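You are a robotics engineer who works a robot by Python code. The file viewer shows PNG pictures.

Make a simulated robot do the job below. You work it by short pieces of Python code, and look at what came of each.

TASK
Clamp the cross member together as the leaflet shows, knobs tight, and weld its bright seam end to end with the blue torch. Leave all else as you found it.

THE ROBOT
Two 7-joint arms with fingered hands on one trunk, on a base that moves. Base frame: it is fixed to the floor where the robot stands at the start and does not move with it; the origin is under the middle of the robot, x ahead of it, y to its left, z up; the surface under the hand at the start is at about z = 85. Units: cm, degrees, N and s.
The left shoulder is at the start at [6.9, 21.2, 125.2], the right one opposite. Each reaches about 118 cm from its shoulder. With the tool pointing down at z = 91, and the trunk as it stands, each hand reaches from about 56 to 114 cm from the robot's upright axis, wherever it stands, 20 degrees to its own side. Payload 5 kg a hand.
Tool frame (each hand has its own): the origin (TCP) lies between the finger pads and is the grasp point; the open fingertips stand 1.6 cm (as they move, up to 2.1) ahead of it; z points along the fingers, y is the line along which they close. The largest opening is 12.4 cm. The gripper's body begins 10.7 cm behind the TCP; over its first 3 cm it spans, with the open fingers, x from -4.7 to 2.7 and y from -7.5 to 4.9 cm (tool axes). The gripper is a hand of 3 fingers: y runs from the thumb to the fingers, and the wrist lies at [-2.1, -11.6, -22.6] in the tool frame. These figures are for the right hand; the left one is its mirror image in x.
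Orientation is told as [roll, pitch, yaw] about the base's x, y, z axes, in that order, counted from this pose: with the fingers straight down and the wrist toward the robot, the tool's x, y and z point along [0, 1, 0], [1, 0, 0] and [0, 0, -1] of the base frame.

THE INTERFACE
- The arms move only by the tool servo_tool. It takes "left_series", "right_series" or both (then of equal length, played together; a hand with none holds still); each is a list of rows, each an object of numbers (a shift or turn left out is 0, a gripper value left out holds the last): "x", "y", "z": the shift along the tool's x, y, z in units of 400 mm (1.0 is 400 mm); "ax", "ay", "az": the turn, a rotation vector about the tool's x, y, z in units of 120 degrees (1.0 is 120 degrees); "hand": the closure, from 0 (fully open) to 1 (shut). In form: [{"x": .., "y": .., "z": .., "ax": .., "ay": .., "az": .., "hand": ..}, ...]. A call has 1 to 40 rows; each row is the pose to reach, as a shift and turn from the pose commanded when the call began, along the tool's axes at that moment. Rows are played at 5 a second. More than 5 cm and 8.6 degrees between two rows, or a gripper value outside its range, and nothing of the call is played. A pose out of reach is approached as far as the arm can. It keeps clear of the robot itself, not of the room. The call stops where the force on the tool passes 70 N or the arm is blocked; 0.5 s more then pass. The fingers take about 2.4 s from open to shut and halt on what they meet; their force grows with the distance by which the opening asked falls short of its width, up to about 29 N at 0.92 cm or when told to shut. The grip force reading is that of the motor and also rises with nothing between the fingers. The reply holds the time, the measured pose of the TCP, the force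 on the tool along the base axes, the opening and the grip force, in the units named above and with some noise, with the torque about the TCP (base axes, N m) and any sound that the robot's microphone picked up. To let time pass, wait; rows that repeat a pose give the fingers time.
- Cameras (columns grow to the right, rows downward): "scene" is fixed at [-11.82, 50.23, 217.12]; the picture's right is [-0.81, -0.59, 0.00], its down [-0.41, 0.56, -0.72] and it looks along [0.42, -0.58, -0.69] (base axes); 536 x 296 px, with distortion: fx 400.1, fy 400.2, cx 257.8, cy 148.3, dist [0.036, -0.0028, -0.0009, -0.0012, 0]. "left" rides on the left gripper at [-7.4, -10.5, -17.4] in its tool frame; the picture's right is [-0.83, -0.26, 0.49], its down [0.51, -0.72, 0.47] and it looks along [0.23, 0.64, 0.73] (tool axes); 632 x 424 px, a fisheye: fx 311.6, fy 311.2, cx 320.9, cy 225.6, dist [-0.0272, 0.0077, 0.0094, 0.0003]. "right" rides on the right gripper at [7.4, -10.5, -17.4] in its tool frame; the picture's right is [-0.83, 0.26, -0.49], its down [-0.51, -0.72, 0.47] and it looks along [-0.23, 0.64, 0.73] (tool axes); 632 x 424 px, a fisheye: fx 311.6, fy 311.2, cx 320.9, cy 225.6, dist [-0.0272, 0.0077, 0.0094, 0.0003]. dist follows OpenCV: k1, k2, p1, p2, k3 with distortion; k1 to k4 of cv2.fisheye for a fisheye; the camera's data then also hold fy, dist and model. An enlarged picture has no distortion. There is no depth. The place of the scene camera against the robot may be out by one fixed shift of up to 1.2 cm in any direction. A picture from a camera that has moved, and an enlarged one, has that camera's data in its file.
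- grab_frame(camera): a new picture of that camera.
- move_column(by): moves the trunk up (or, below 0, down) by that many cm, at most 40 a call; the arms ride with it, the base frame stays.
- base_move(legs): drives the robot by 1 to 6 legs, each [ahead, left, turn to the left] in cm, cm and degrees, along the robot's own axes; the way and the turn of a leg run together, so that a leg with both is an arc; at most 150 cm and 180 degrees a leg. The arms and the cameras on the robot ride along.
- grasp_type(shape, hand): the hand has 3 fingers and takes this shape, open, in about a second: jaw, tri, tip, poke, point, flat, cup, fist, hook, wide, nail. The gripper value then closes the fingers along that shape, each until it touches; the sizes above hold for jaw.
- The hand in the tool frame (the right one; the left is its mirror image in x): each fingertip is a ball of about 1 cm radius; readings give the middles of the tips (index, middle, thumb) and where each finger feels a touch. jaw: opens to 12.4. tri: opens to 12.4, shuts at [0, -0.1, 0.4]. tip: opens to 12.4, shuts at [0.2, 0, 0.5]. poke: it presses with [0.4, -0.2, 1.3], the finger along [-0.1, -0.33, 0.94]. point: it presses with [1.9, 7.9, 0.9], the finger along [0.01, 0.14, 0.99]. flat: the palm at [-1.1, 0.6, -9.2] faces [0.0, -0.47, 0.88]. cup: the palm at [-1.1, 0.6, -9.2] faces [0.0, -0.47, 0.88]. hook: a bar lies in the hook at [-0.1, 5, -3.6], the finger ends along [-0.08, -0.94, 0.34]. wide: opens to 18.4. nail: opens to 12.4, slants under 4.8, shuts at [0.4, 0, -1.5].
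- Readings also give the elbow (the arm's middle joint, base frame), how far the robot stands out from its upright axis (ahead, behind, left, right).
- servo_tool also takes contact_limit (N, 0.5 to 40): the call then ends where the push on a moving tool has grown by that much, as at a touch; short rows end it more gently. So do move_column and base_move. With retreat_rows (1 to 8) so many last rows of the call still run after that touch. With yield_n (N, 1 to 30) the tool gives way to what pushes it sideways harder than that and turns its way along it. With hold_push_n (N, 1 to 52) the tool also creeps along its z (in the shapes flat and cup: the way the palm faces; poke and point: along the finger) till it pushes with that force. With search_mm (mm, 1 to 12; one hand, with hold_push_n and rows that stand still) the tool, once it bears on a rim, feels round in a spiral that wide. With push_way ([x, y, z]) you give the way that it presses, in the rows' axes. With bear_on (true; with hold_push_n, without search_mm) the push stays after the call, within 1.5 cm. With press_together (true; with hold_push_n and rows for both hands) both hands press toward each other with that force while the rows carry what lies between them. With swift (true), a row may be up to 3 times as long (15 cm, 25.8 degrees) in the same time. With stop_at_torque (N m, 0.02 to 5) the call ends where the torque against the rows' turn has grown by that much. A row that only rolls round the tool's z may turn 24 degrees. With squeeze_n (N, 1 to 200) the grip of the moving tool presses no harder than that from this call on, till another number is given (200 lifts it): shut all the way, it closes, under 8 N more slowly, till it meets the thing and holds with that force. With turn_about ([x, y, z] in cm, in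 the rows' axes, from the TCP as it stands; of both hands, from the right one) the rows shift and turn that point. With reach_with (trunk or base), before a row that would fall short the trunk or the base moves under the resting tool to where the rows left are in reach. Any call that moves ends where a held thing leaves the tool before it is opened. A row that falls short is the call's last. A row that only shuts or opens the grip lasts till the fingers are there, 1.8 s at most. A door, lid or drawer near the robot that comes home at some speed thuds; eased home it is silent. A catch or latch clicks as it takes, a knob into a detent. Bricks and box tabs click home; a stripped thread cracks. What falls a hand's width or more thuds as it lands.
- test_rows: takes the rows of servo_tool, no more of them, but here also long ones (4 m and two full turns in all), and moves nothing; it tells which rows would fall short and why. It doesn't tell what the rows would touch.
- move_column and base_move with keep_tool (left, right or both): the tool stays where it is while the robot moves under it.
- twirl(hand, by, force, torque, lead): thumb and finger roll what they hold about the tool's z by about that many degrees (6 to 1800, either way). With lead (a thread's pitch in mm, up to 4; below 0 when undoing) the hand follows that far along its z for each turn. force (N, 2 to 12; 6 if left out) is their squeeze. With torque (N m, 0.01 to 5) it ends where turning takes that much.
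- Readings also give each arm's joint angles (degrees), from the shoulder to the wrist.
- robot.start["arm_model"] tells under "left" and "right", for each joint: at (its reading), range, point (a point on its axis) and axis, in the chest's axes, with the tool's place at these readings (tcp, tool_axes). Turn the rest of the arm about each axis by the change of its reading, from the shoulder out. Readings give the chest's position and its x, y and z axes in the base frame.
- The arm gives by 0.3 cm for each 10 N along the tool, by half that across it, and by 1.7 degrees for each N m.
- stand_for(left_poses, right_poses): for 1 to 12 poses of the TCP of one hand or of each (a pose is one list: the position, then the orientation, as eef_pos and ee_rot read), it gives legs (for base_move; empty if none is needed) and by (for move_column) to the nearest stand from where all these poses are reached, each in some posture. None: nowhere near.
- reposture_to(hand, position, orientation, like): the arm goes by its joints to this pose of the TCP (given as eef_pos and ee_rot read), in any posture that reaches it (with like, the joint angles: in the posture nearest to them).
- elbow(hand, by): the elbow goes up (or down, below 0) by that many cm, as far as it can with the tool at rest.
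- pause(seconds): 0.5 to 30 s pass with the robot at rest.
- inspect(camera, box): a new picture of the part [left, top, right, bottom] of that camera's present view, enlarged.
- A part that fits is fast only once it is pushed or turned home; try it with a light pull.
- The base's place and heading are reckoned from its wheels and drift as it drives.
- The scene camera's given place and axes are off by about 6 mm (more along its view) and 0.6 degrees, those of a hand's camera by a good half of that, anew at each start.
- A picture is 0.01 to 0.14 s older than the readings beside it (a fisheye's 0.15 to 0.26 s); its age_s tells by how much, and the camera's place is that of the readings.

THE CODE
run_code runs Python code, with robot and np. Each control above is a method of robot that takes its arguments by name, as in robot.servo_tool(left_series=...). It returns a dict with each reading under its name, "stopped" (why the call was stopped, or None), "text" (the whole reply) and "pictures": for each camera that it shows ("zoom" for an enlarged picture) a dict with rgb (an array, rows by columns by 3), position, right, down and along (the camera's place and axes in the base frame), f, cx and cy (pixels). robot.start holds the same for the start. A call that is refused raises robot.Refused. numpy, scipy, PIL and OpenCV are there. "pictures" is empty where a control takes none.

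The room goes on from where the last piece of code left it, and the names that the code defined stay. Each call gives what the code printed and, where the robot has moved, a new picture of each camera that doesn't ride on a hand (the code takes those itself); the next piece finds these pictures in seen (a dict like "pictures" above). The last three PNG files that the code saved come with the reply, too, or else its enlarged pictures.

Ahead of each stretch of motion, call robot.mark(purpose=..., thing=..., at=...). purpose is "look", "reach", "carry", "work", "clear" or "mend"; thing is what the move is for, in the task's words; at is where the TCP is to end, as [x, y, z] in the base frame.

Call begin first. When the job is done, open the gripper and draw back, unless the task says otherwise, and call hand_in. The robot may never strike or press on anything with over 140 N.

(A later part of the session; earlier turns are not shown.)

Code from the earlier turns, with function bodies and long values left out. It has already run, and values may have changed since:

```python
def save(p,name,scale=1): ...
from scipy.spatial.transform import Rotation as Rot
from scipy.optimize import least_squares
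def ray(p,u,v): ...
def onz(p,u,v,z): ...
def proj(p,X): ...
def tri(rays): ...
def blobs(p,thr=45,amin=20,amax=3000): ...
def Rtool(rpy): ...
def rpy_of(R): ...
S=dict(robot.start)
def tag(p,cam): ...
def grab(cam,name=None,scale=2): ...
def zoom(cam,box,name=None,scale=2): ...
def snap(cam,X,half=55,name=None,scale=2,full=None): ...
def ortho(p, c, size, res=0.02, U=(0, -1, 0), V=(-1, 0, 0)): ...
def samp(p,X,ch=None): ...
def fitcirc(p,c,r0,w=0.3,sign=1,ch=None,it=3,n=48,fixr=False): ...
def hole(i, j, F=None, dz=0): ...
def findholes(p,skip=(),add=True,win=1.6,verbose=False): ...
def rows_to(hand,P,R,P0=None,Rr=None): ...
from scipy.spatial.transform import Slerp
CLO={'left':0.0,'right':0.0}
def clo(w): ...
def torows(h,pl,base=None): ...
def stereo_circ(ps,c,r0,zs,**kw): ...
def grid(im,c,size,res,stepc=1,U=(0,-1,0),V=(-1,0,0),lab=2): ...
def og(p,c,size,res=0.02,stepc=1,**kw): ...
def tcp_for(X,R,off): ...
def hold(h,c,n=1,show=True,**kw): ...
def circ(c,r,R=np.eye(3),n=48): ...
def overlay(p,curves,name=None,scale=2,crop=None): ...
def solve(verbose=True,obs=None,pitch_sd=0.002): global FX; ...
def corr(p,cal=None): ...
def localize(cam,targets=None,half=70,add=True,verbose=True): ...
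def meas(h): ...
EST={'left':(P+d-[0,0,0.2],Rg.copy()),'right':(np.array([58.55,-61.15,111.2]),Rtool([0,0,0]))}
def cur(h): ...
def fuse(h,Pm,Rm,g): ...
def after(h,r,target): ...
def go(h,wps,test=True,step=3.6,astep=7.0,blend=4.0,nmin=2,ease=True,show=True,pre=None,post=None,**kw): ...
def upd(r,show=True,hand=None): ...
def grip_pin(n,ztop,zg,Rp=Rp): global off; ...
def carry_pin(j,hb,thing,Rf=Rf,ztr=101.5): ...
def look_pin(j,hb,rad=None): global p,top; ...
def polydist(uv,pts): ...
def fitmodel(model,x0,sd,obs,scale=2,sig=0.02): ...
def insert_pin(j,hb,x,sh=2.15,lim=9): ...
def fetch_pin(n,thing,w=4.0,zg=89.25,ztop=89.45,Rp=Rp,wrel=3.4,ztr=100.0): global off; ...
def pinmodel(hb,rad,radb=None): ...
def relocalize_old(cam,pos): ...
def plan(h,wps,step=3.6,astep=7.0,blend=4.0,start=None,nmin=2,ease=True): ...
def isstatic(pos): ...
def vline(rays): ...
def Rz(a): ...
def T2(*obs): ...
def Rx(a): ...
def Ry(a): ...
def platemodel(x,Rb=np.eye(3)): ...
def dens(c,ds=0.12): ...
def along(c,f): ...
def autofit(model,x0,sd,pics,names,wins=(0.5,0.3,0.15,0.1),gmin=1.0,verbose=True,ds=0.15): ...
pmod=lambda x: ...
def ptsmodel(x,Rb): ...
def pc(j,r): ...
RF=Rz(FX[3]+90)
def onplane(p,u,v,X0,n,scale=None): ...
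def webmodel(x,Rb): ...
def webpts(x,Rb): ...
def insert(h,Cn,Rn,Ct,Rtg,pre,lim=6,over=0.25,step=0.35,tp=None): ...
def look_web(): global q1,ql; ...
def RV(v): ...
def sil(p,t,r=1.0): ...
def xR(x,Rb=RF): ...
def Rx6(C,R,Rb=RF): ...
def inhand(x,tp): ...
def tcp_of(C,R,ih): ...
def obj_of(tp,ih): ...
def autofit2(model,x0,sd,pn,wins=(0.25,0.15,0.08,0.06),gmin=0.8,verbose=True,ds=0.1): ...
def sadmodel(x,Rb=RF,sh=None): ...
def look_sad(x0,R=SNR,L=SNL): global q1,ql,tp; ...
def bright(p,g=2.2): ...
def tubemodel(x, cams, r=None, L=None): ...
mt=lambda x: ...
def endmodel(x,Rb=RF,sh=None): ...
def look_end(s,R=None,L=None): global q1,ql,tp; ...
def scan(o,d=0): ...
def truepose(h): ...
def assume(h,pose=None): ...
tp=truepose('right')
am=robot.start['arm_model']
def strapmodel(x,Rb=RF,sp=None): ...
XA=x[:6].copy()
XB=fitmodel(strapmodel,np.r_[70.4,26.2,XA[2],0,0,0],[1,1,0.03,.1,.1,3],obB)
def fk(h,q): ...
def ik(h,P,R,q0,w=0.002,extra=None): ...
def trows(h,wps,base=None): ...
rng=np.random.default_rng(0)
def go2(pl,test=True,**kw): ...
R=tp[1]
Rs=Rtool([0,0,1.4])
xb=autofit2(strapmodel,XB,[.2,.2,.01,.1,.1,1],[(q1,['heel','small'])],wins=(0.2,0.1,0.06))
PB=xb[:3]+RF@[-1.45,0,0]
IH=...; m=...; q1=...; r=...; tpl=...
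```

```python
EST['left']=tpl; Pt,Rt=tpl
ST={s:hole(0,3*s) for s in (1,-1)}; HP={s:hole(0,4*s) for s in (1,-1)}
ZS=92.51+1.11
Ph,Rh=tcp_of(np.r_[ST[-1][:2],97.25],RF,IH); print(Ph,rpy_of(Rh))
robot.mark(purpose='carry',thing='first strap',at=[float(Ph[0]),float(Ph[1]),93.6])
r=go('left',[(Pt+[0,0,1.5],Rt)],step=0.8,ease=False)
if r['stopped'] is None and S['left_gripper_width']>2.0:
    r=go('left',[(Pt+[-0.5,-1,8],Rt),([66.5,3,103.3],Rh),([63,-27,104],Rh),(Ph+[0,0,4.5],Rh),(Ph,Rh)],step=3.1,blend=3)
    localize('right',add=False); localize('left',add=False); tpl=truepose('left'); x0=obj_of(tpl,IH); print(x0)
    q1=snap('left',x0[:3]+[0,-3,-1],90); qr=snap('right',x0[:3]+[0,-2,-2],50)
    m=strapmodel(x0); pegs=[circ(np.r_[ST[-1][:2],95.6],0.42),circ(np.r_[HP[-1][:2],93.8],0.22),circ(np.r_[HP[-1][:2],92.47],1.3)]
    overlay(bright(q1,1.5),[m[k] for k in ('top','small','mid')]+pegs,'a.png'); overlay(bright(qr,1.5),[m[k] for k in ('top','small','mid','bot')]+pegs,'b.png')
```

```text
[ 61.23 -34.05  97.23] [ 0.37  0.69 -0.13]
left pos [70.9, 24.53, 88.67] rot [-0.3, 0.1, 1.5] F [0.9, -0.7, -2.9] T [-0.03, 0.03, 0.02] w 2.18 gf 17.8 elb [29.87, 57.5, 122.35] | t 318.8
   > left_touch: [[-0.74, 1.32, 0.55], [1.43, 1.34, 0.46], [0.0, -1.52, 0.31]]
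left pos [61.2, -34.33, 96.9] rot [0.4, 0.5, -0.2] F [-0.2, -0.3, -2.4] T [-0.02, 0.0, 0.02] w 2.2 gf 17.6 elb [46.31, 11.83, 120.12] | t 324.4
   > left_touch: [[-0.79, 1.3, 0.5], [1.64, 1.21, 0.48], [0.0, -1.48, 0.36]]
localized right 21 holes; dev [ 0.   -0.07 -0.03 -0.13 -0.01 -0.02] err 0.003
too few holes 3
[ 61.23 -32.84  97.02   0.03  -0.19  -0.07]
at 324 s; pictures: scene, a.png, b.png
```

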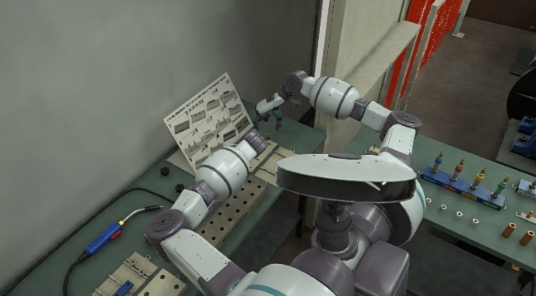

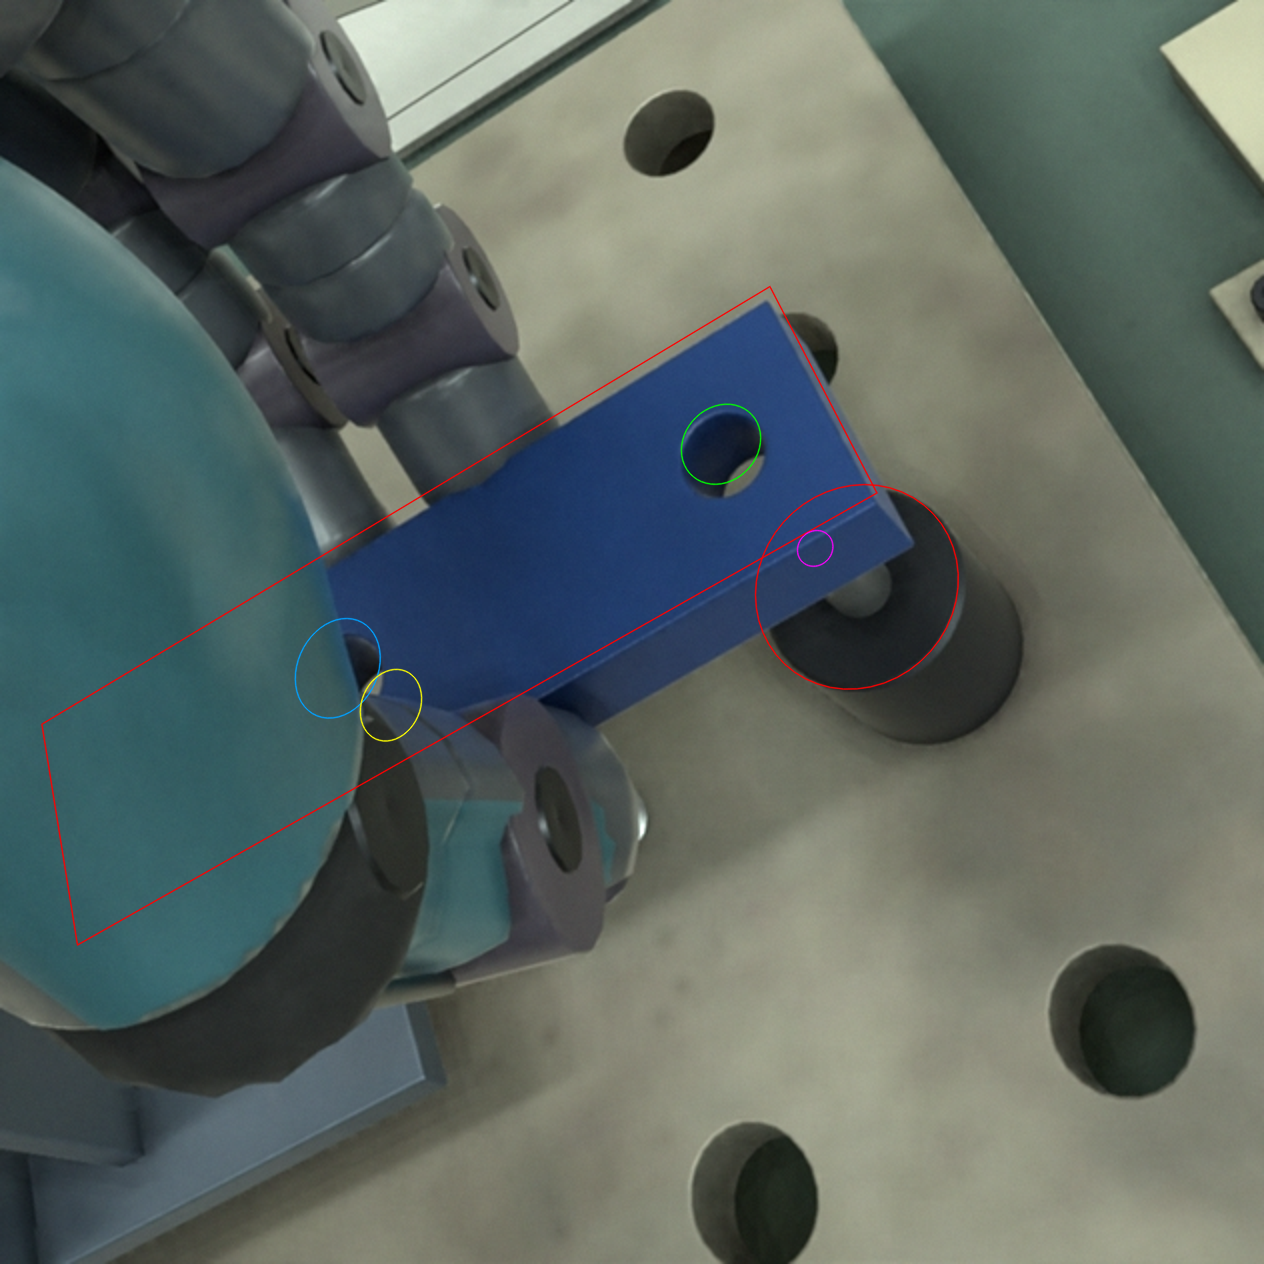

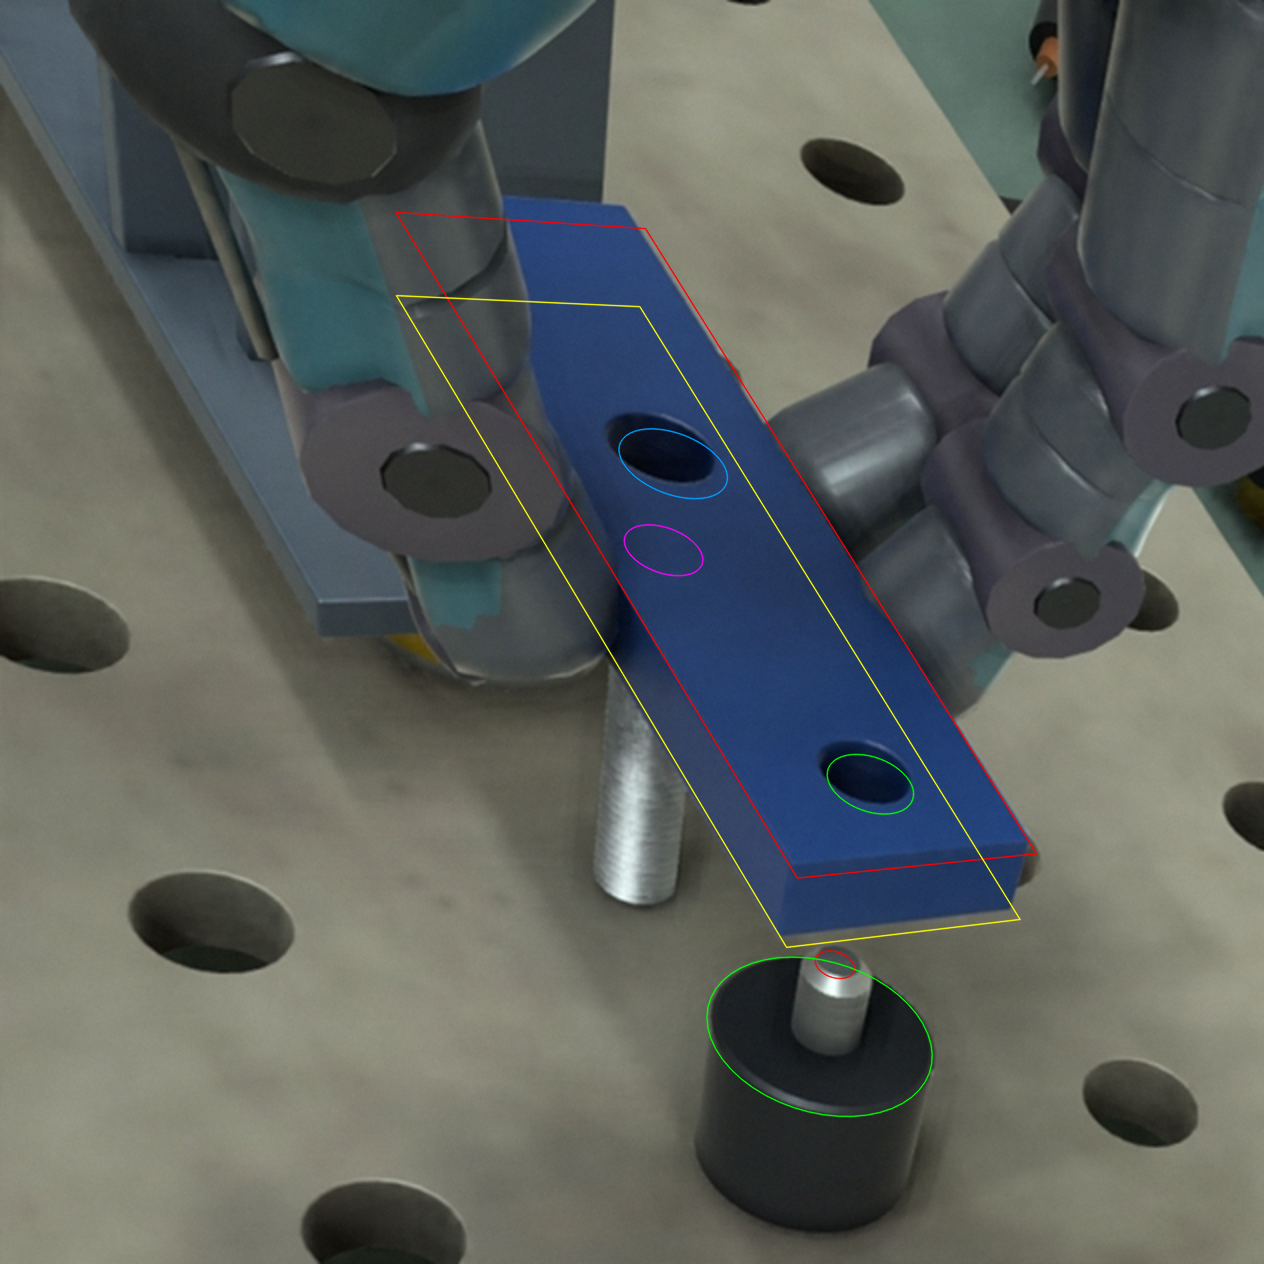

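```python
TG=lambda s:[hole(i,j) for i,j in ((2,4*s),(1,4*s),(-1,4*s),(-1,3*s),(-2,3*s),(-2,4*s),(-2,2*s),(2,3*s))]
localize('left',targets=TG(-1),half=55,add=False); tpl=truepose('left')
ob=[(q1,n,[p]) for n,p in dict(hb=(767,302),hf=(876,500),hf0=(913,544),cs=(724,453)).items()]+[(qr,n,[p]) for n,p in dict(hb=(1029,841),hf=(791,864),hf0=(781,935),hb0=(1012,909),nb=(627,207),cs=(865,775),cm=(661,448)).items()]
x=fitmodel(strapmodel,x0,[.4,.4,.4,3,3,3],ob); m=strapmodel(x)
def rel_strap(x,s):
    C,R=xR(x); print('mid-stud',(C-R[:,2]*1.1-np.r_[ST[s][:2],95.6])@RF,'small-heel',(C-5*R[:,0]-R[:,2]*1.1-np.r_[HP[s][:2],93.8])@RF,'rot',x[3:6])
rel_strap(x,-1)
overlay(bright(q1,1.5),[m[k] for k in ('top','small','mid')]+pegs,'a.png'); overlay(bright(qr,1.5),[m[k] for k in ('top','small','mid','bot')]+pegs+[circ(ST[-1],0.5)],'b.png');
```

```text
localized left 13 holes; dev [ 0.05  0.01 -0.1  -0.11  0.09  0.02] err 0.002
fit [ 61.14 -32.7   97.12   0.83   0.81   0.8 ] +- [0.01 0.01 0.02 0.12 0.38 0.09] res [0.03, 0.02, 0.03, 0.04, 0.03, 0.04, 0.02, 0.01, 0.01, 0.04, 0.02]
mid-stud [-0.01  0.16  0.42] small-heel [-0.01  0.09  2.15] rot [0.83 0.81 0.8 ]
at 324 s; pictures: a.png, b.png
```

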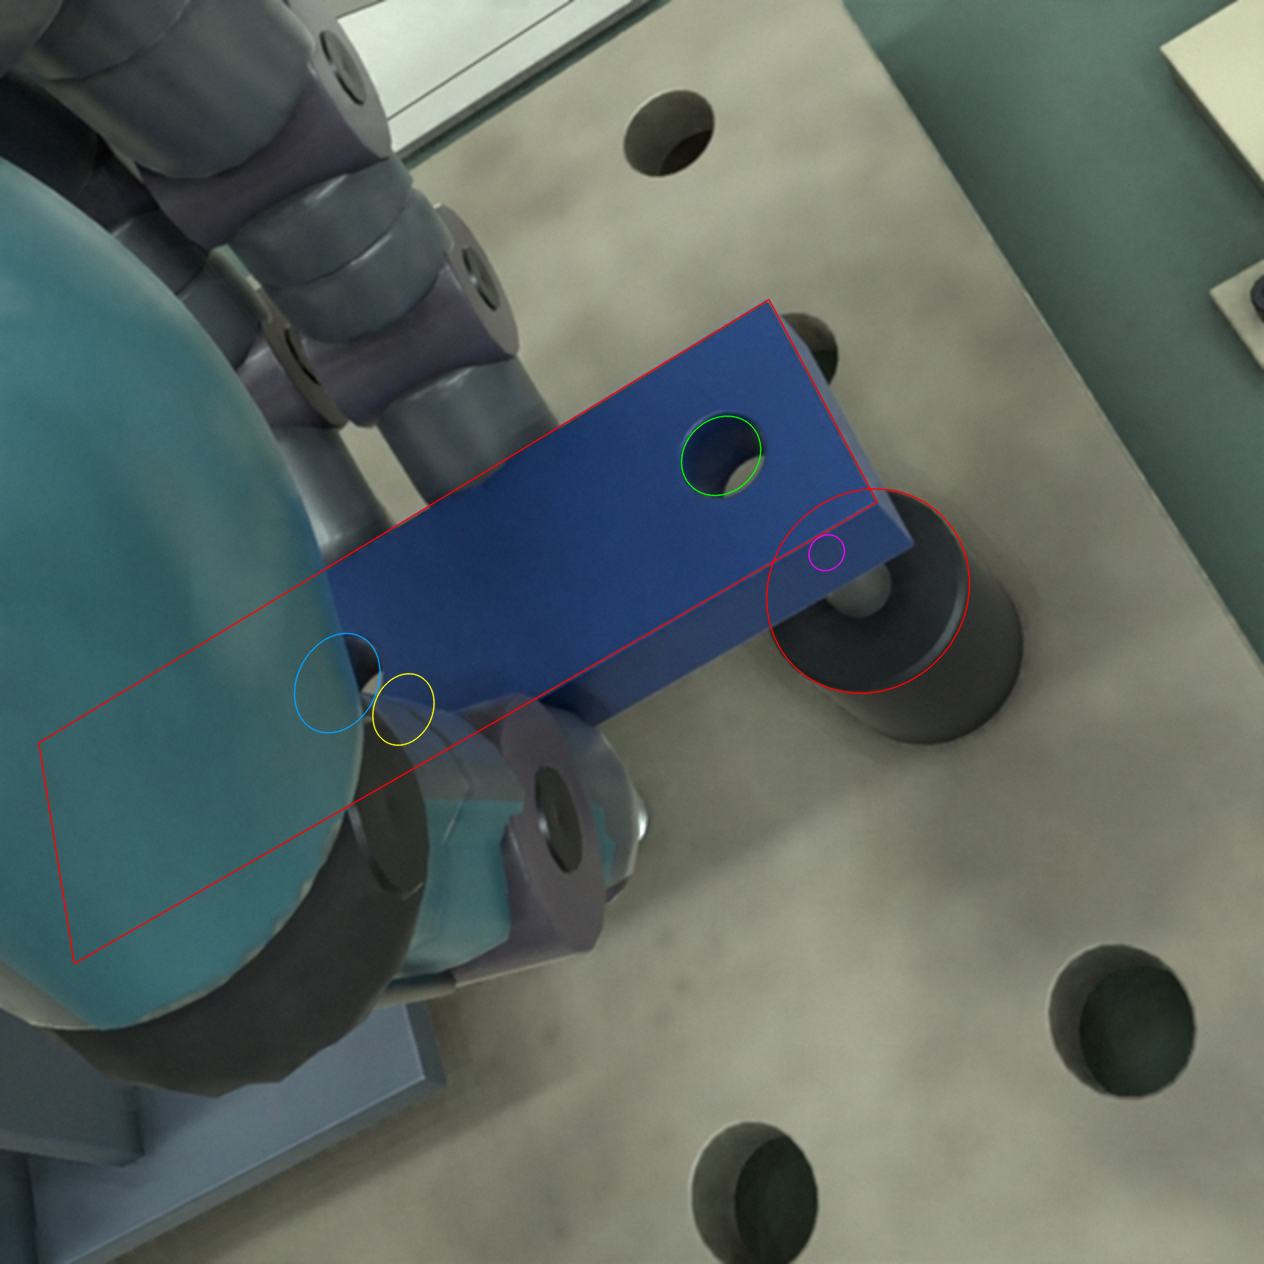

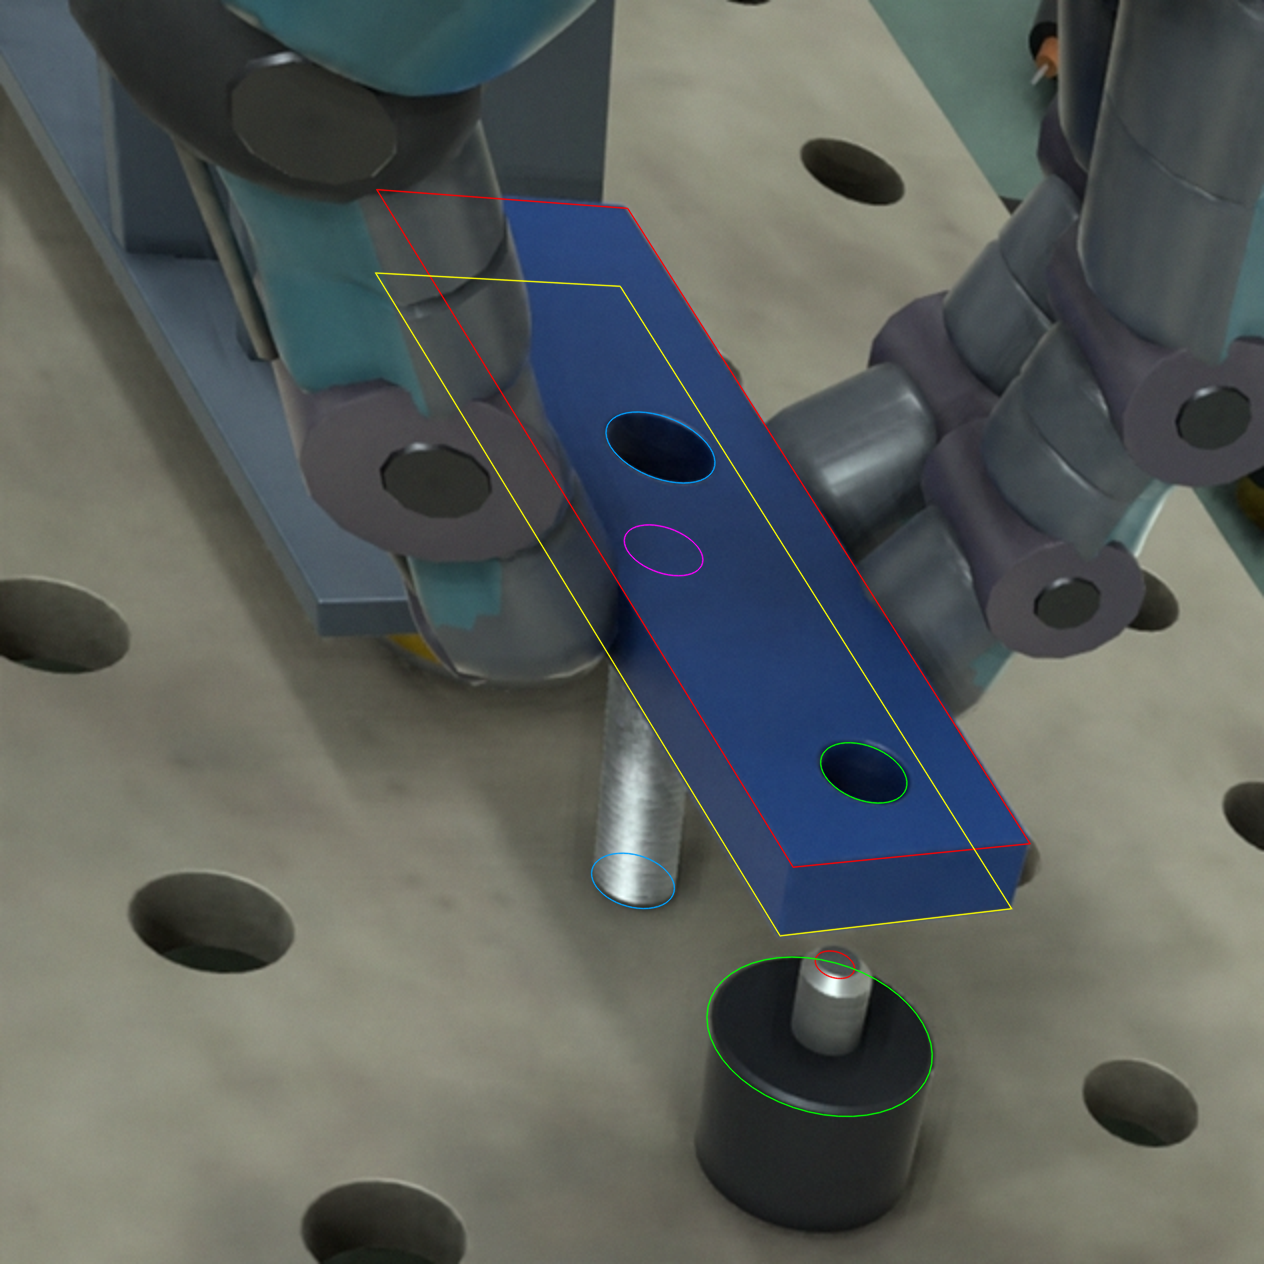

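```python
def insert2(h,IH,tp,Ct,Rtg,pre,lim=6,over=0.3,step=0.3,nset=4):
    EST[h]=tp; Pf,Rf=tcp_of(Ct,Rtg,IH); P0,Ra=tp; c=CLO[h]; sl=Slerp([0,1],Rot.from_matrix(np.array([Ra,Rf]))); P1=Pf+[0,0,pre]
    print('shift',P1-P0,'turn',np.degrees(Rot.from_matrix(Rf@Ra.T).as_rotvec()))
    pl=[]
    for k in range(1,nset+1):
        a=min(1,k/(nset-1.5)); b=k/nset; pl.append((np.r_[P0[:2]+a*(P1-P0)[:2],P0[2]+b*(P1-P0)[2]],sl(a).as_matrix(),c))
    pl+=plan(h,[(Pf-[0,0,over],Rf)],step=step,ease=False,start=(P1,Rf))
    r=upd(robot.servo_tool(**{h+'_series':torows(h,pl)},contact_limit=lim),hand=h); after(h,r,pl[-1][:2])
    print('short by',meas(h)[0]-Pf); return r,Pf,Rf
IH=inhand(x,tpl)
r,Pf,Rf=insert2('left',IH,tpl,np.r_[ST[-1][:2]+[0.02,0],ZS],RF,pre=3.25,lim=7,step=0.3)
localize('right',add=False); localize('left',targets=TG(-1),half=55,add=False); tpl=truepose('left'); x0=obj_of(tpl,IH); rel_strap(x0,-1)
q1=snap('left',x0[:3]+[0,-3,-0.5],90); qr=snap('right',x0[:3]+[0,-2,-1],45)
m=strapmodel(np.r_[ST[-1][:2],ZS,0,0,0])
overlay(bright(q1,1.5),[m[k] for k in ('top','small','mid')],'a.png'); overlay(bright(qr,1.5),[m[k] for k in ('top','small','mid','bot')],'b.png');
```

```text
shift [ 0.15  0.03 -0.23] turn [-0.83 -0.81 -0.8 ]
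left pos [61.34, -34.21, 93.62] rot [-0.4, 0.1, -1.0] F [1.2, -1.0, -2.3] T [-0.06, -0.01, 0.0] w 2.33 gf 17.9 elb [45.18, 12.39, 118.91] | t 328.4
   > left_touch: [[-0.76, 1.28, 0.46], [1.58, 1.21, 0.36], [-0.01, -1.52, 0.33]]
   > stopped in row 16 (left hand): the force on the tool changed by as much as was asked; the commanded pose now lies on the row's line, as far along as the tool got
short by [-0.03 -0.09 -0.03]
localized right 20 holes; dev [-0.03 -0.02  0.04 -0.11  0.02 -0.02] err 0.003
localized left 11 holes; dev [-0.04  0.09 -0.09 -0.07  0.05  0.04] err 0.003
mid-stud [ 0.03  0.04 -3.05] small-heel [ 0.03  0.04 -1.25] rot [-0.01  0.46 -0.02]
at 328 s; pictures: scene, a.png, b.png
```

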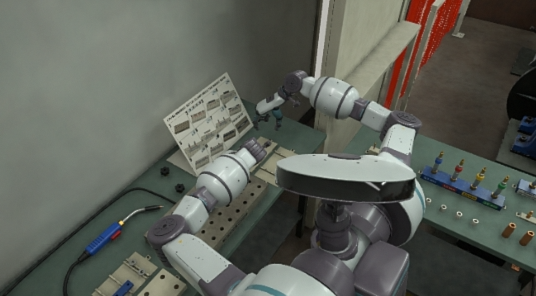

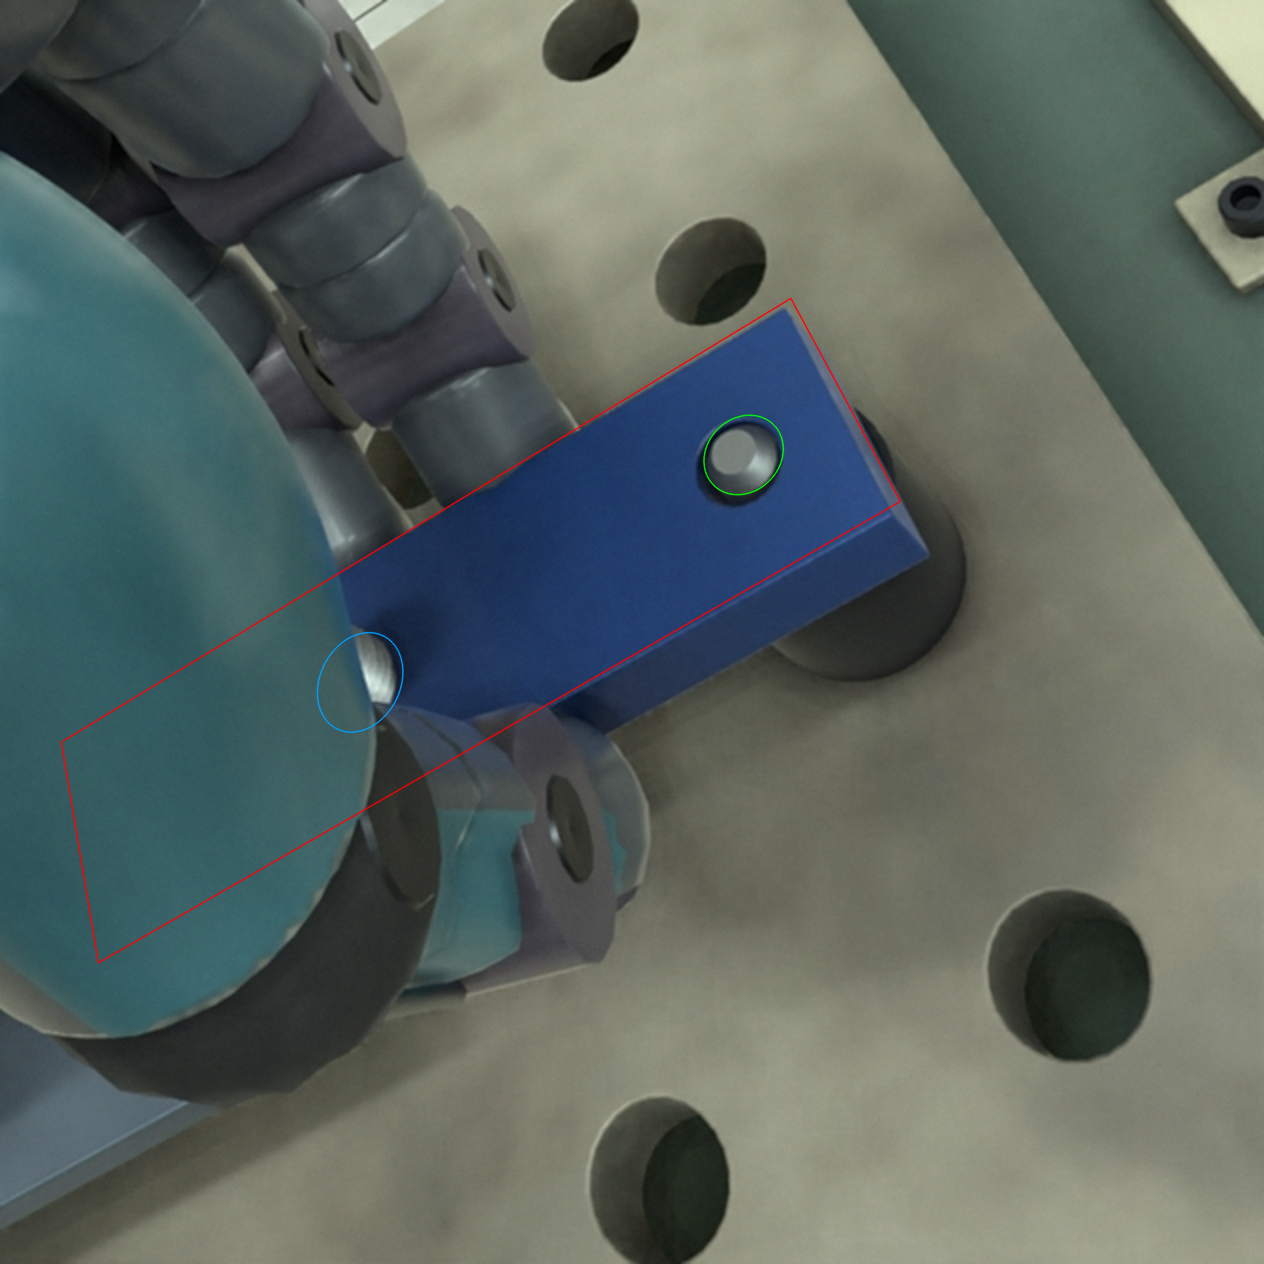

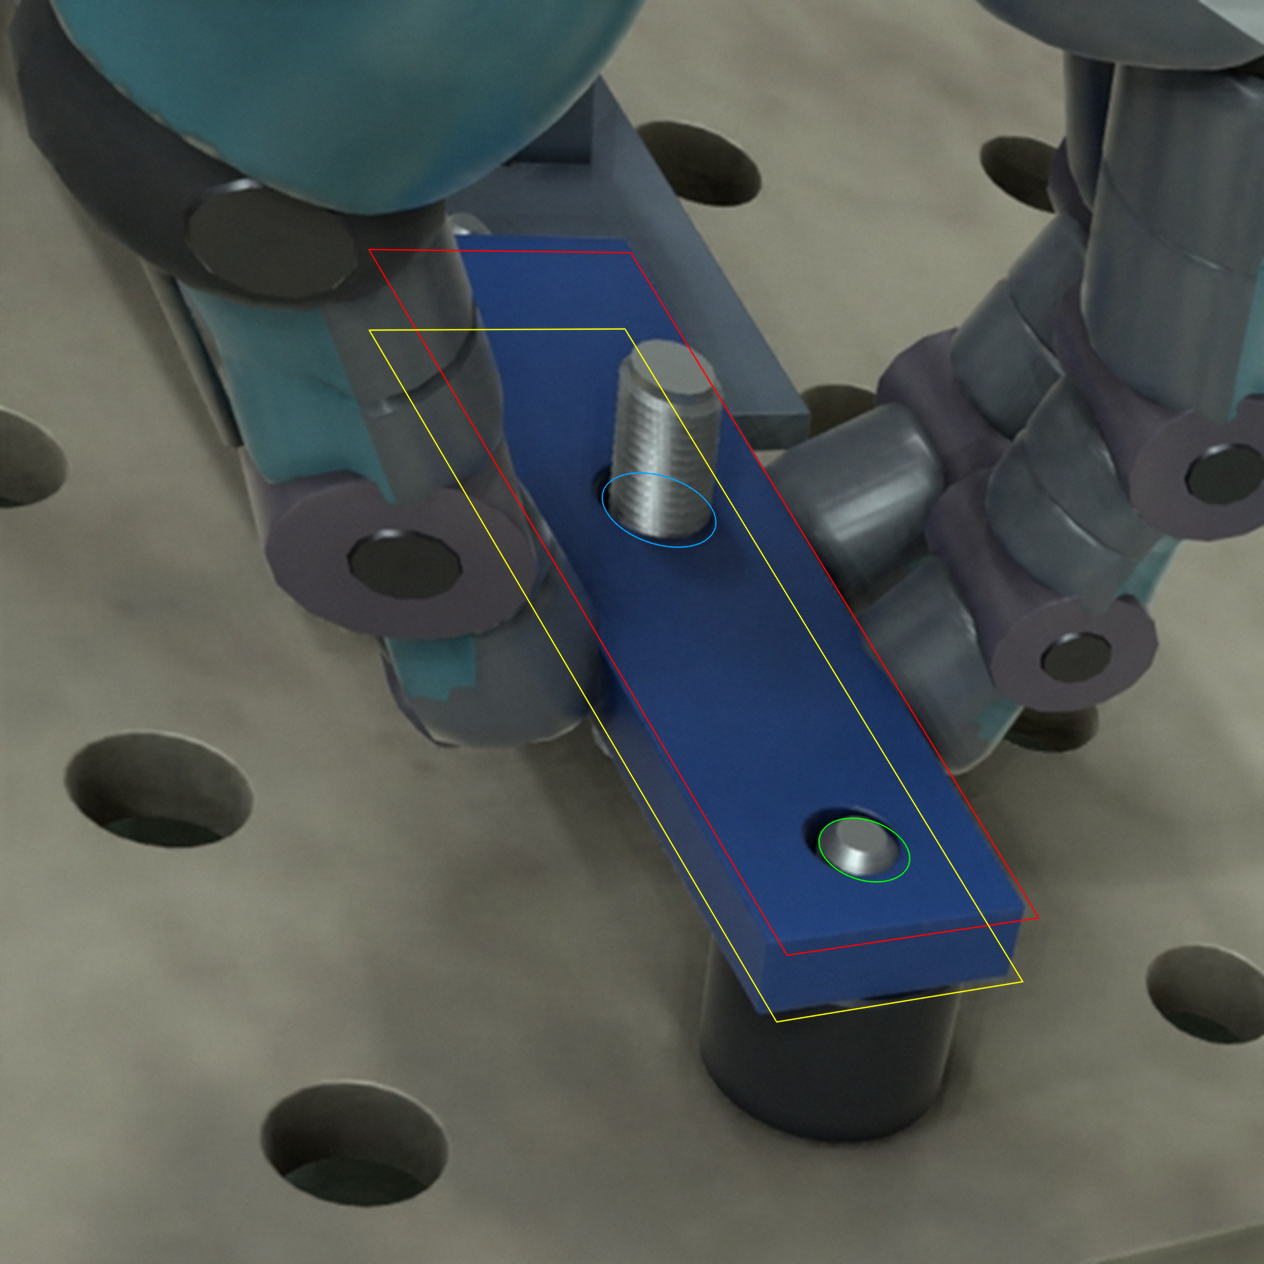

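```python
EST['left']=tpl; Pt,Rt=tpl
robot.mark(purpose='clear',thing='first strap',at=[61.3,-34,99])
r=go('left',[(Pt+[0,0,4.5],Rt,clo(4.5))],pre=[clo(4.2)]*2,step=2.4,ease=False)
PA=XA[:3]+RF@[-1.45,-0.05,0]; PA[2]=87.2
robot.mark(purpose='reach',thing='second strap',at=list(map(float,PA)))
r=go('left',[([61.3,-32,103.3],Rs),([61.8,-4,103.6],Rs),(PA+[0,-2,9],Rs),(PA+[0,0,3],Rs),(PA,Rs,clo(4.1))],step=3.4,blend=3)
assume('left',(0.5*(cur('left')[0]+meas('left')[0]),meas('left')[1])); tpl=truepose('left')
q1=snap('left',XA[:3]+[0,-2,0],100)
x=autofit2(strapmodel,XA,[.3,.3,.05,.2,.2,1],[(q1,['heel','small'])],wins=(0.25,0.12,0.06)); m=strapmodel(x); overlay(q1,[m[k] for k in ('top','small','mid')],'a.png'); print(inhand(x,tpl)[0])
snap('right',np.r_[ST[-1][:2],93],45,'b.png');
```

```text
left pos [61.28, -34.02, 98.06] rot [-0.4, 0.1, -1.0] F [-0.1, -0.2, 0.1] T [0.0, 0.0, 0.02] w 4.59 gf 0.1 elb [46.26, 12.51, 120.84] | t 330.7
left pos [63.8, 25.44, 87.23] rot [0.0, -0.2, 1.2] F [-0.6, -1.1, -0.1] T [-0.03, 0.01, 0.0] w 4.05 gf 0.1 elb [26.1, 60.25, 123.61] | t 336.0
autofit [63.78 26.76 87.26  0.03 -0.06 -0.04] inliers 121/130 sd [0.04 0.01 0.04 0.2  0.19 0.32]
[ 1.3  -0.03 -0.04]
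at 336 s; pictures: scene, a.png, b.png
```

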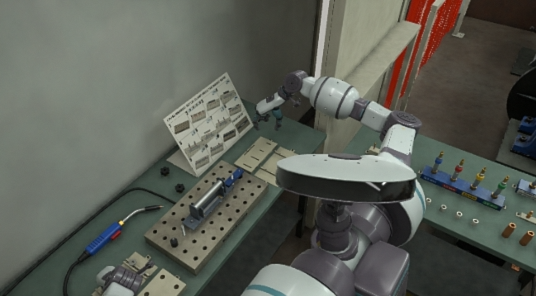

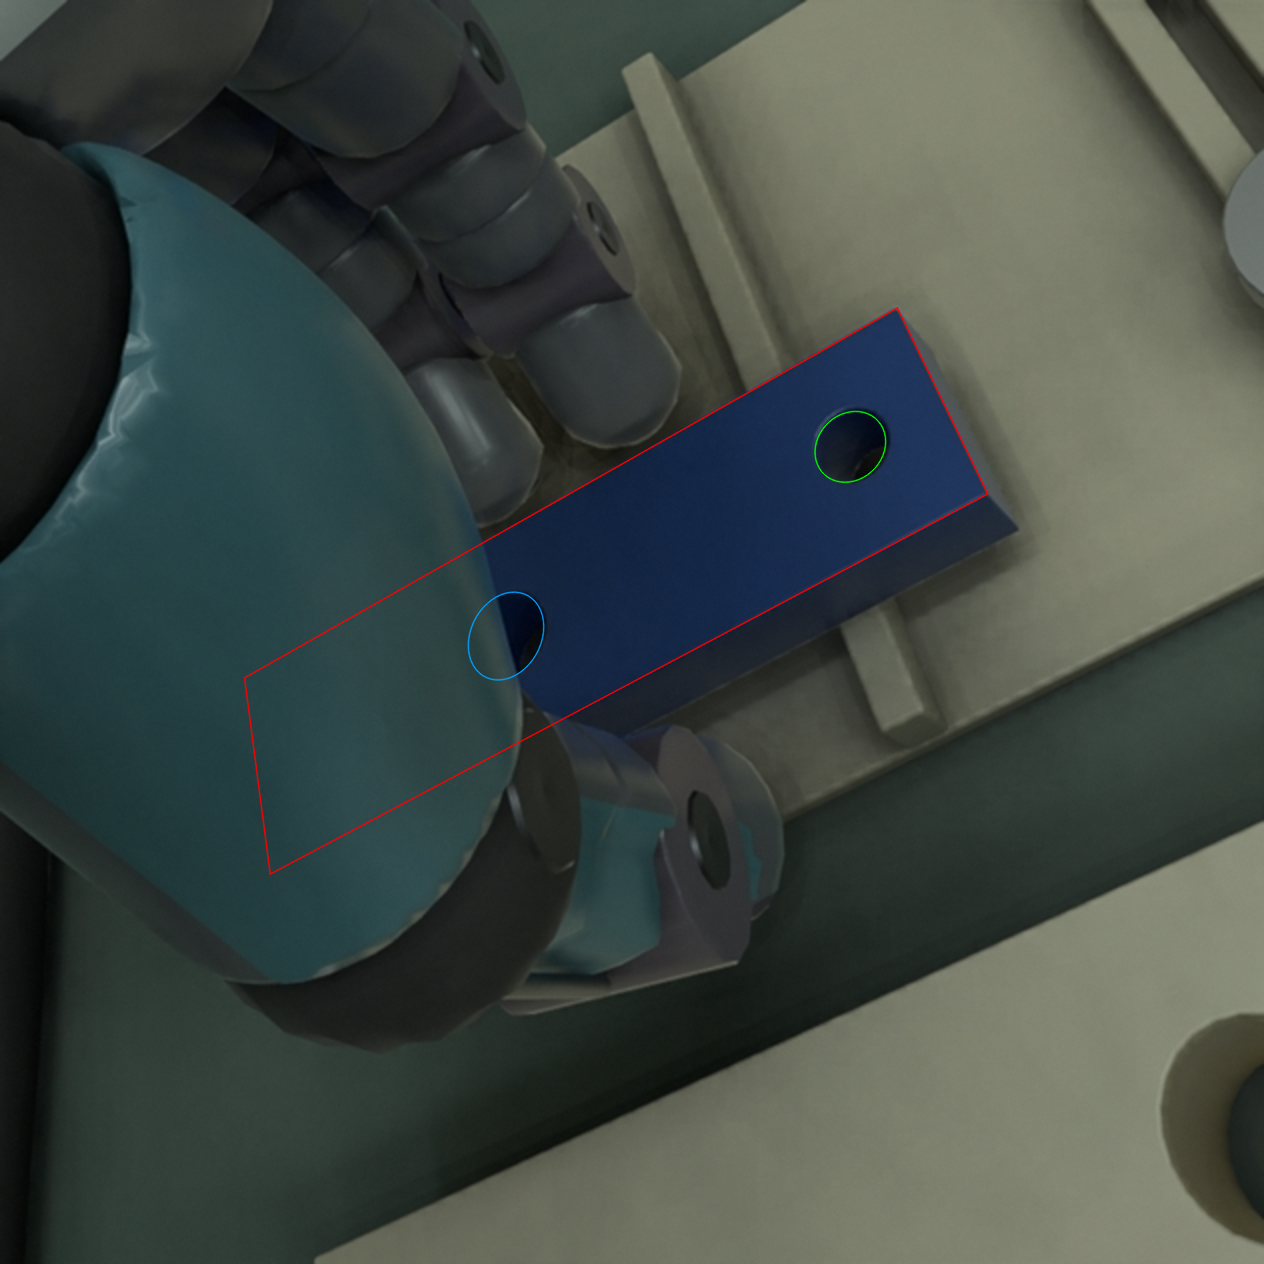

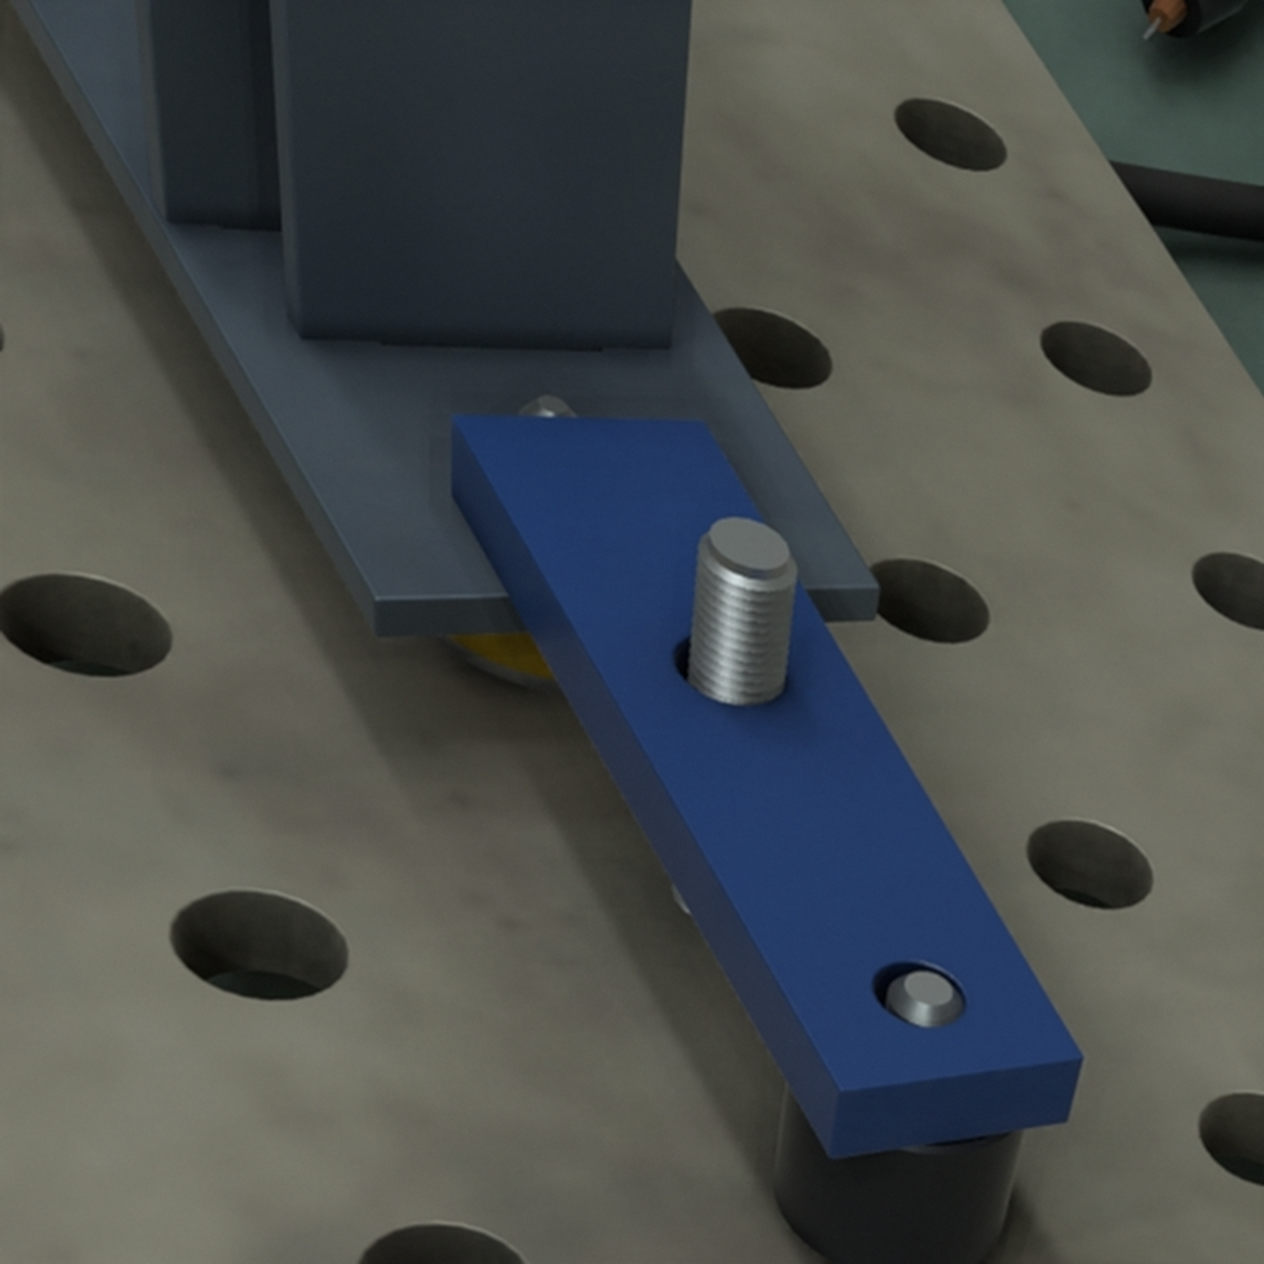

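```python
r=hold('left',1,4,squeeze_n=18)
assume('left',tpl); tpl=truepose('left'); q1=snap('left',XA[:3]+[0,-2,0],100)
x=autofit2(strapmodel,x,[.3,.3,.05,1,1,2],[(q1,['heel','small'])],wins=(0.25,0.12,0.06)); IH=inhand(x,tpl); print(IH[0])
EST['left']=tpl; Pt,Rt=tpl; RF2=RF@Rz(180)
Ph,Rh=tcp_of(np.r_[ST[1][:2],97.3],RF2,IH); print(Ph,rpy_of(Rh))
if r['stopped'] is None and 2.0<S['left_gripper_width']<2.8:
    robot.mark(purpose='carry',thing='second strap',at=[float(Ph[0]),float(Ph[1]),93.6])
    r=go('left',[(Pt+[0,0,1.5],Rt)],step=0.8,ease=False)
    if r['stopped'] is None and S['left_gripper_width']>2.0:
        r=go('left',[(Pt+[0,-1,7],[0,0,-20]),([62.5,13,99.5],[0,0,-95]),([61,2,100],[0,0,-165]),(Ph+[0,0,2.0],Rh),(Ph,Rh)],step=2.5,astep=7,blend=2)
        print(S['left_joint angles'])
        localize('left',targets=TG(1),half=55,add=False); tpl=truepose('left'); x0=obj_of(tpl,IH); print(tpl[0])
        q1=snap('left',x0[:3]+[0,3,-1],90); qs=snap('scene',x0[:3]+[0,1,-1],25)
        m=strapmodel(x0); pegs=[circ(np.r_[ST[1][:2],95.6],0.42),circ(np.r_[HP[1][:2],93.8],0.22),circ(np.r_[HP[1][:2],92.47],1.3)]
        overlay(bright(q1,1.5),[m[k] for k in ('top','small','mid')]+pegs,'a.png'); overlay(bright(qs,1.5),[m[k] for k in ('top','small','mid','bot')]+pegs,'b.png',scale=2.5)
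```

```text
left pos [63.82, 25.47, 87.18] rot [0.0, -0.3, 1.2] F [0.09, -0.09, 0.2] T [0.0, -0.01, 0.03] w 2.27 gf 18.0 elb [26.1, 60.25, 123.61] | t 337.8
   > left_touch: [[-0.94, 1.29, 0.45], [1.65, 1.27, 0.54], [-0.06, -1.57, 0.32]]
autofit [63.75 26.82 87.26 -0.01 -0.33  0.27] inliers 122/130 sd [0.04 0.02 0.05 0.72 0.51 0.44]
[ 1.36 -0.05 -0.04]
[60.46 -1.32 97.26] [   0.01    0.13 -179.07]
left pos [63.87, 25.34, 88.8] rot [0.0, -0.3, 1.2] F [0.5, -1.0, -2.5] T [0.02, 0.0, -0.02] w 2.26 gf 18.0 elb [25.68, 60.58, 124.22] | t 338.6
   > left_touch: [[-0.9, 1.25, 0.46], [1.54, 1.24, 0.46], [-0.1, -1.53, 0.29]]
Traceback (most recent call last):
  File "code134", line 10, in <module>
    r=go('left',[(Pt+[0,-1,7],[0,0,-20]),([62.5,13,99.5],[0,0,-95]),([61,2,100],[0,0,-165]),(Ph+[0,0,2.0],Rh),(Ph,Rh)],step=2.5,astep=7,blend=2)
  File "code29", line 26, in go
    if 'every row is in reach' not in t: raise Exception(t)
                                         ^^^^^^^^^^^^^^^^^^
Exception: left hand would fall short: row 28, 29, 30, 31 (row 28: joint 6, 7 at its end (1 is at the shoulder); short by 0.3 cm and 88.0 degrees; another posture of the arm reaches the last pose; with reach_with the robot looks for a place from which the rows are in reach)
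left fingertips at the last pose, as now bent (base frame): [[58.6, -0.4, 96.7], [58.6, -2.9, 96.7], [62.9, -1.2, 96.9]]
at 339 s; pictures: scene, 1256_zoom.png
```

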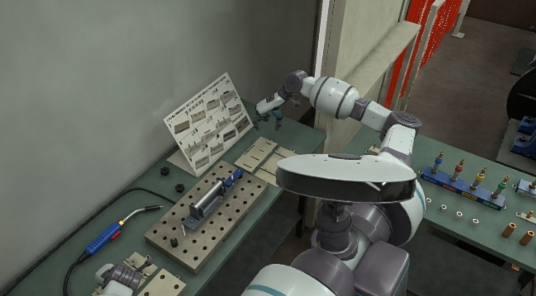

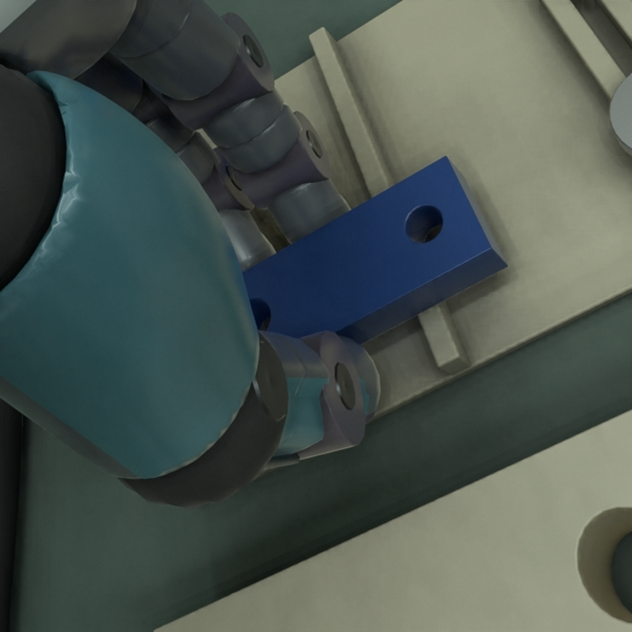

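```python
def torows(h,pl,base=None):
    P0,Ra=base or cur(h); rows=[]; prev=np.zeros(3)
    for P,R,c in pl:
        r={k:float(v) for k,v in rows_to(h,P,R,P0,Ra).items()}
        a=np.array([r['ax'],r['ay'],r['az']]); n=np.linalg.norm(a)
        if n>1e-6:
            b=a*(n-3)/n
            if np.linalg.norm(b-prev)<np.linalg.norm(a-prev): a=b
        prev=a; r['ax'],r['ay'],r['az']=map(float,a)
        if c is not None: r['hand']=float(np.clip(c,0,1))
        rows.append(r)
    return rows
r=go('left',[(Pt+[0,-1,7],[0,0,-20]),([62.5,13,99.5],[0,0,-95]),([61,2,100],[0,0,-165]),(Ph+[0,0,2.0],Rh),(Ph,Rh)],step=2.5,astep=7,blend=2)
print(S['left_joint angles'])
localize('left',targets=TG(1),half=55,add=False); tpl=truepose('left'); x0=obj_of(tpl,IH); print(tpl[0])
q1=snap('left',x0[:3]+[0,3,-1],90); qs=snap('scene',x0[:3]+[0,1,-1],25)
m=strapmodel(x0); pegs=[circ(np.r_[ST[1][:2],95.6],0.42),circ(np.r_[HP[1][:2],93.8],0.22),circ(np.r_[HP[1][:2],92.47],1.3)]
overlay(bright(q1,1.5),[m[k] for k in ('top','small','mid')]+pegs,'a.png'); overlay(bright(qs,1.5),[m[k] for k in ('top','small','mid','bot')]+pegs,'b.png',scale=2.5); grab('left','c.png');
```

```text
left pos [60.58, -1.33, 97.04] rot [-0.2, 0.1, -178.9] F [0.1, -0.8, -3.4] T [0.0, -0.02, 0.01] w 2.27 gf 17.8 elb [47.49, 32.63, 127.13] | t 345.1
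   > left_touch: [[-0.93, 1.37, 0.51], [1.54, 1.4, 0.47], [-0.03, -1.54, 0.3]]
[89.4, 18.1, -93.7, 77.2, 113.3, -99.2, -118.7]
localized left 7 holes; dev [ 0.07 -0.11 -0.12 -0.    0.11 -0.03] err 0.003
[60.74 -1.38 97.21]
at 345 s; pictures: scene, a.png, b.png, c.png
```

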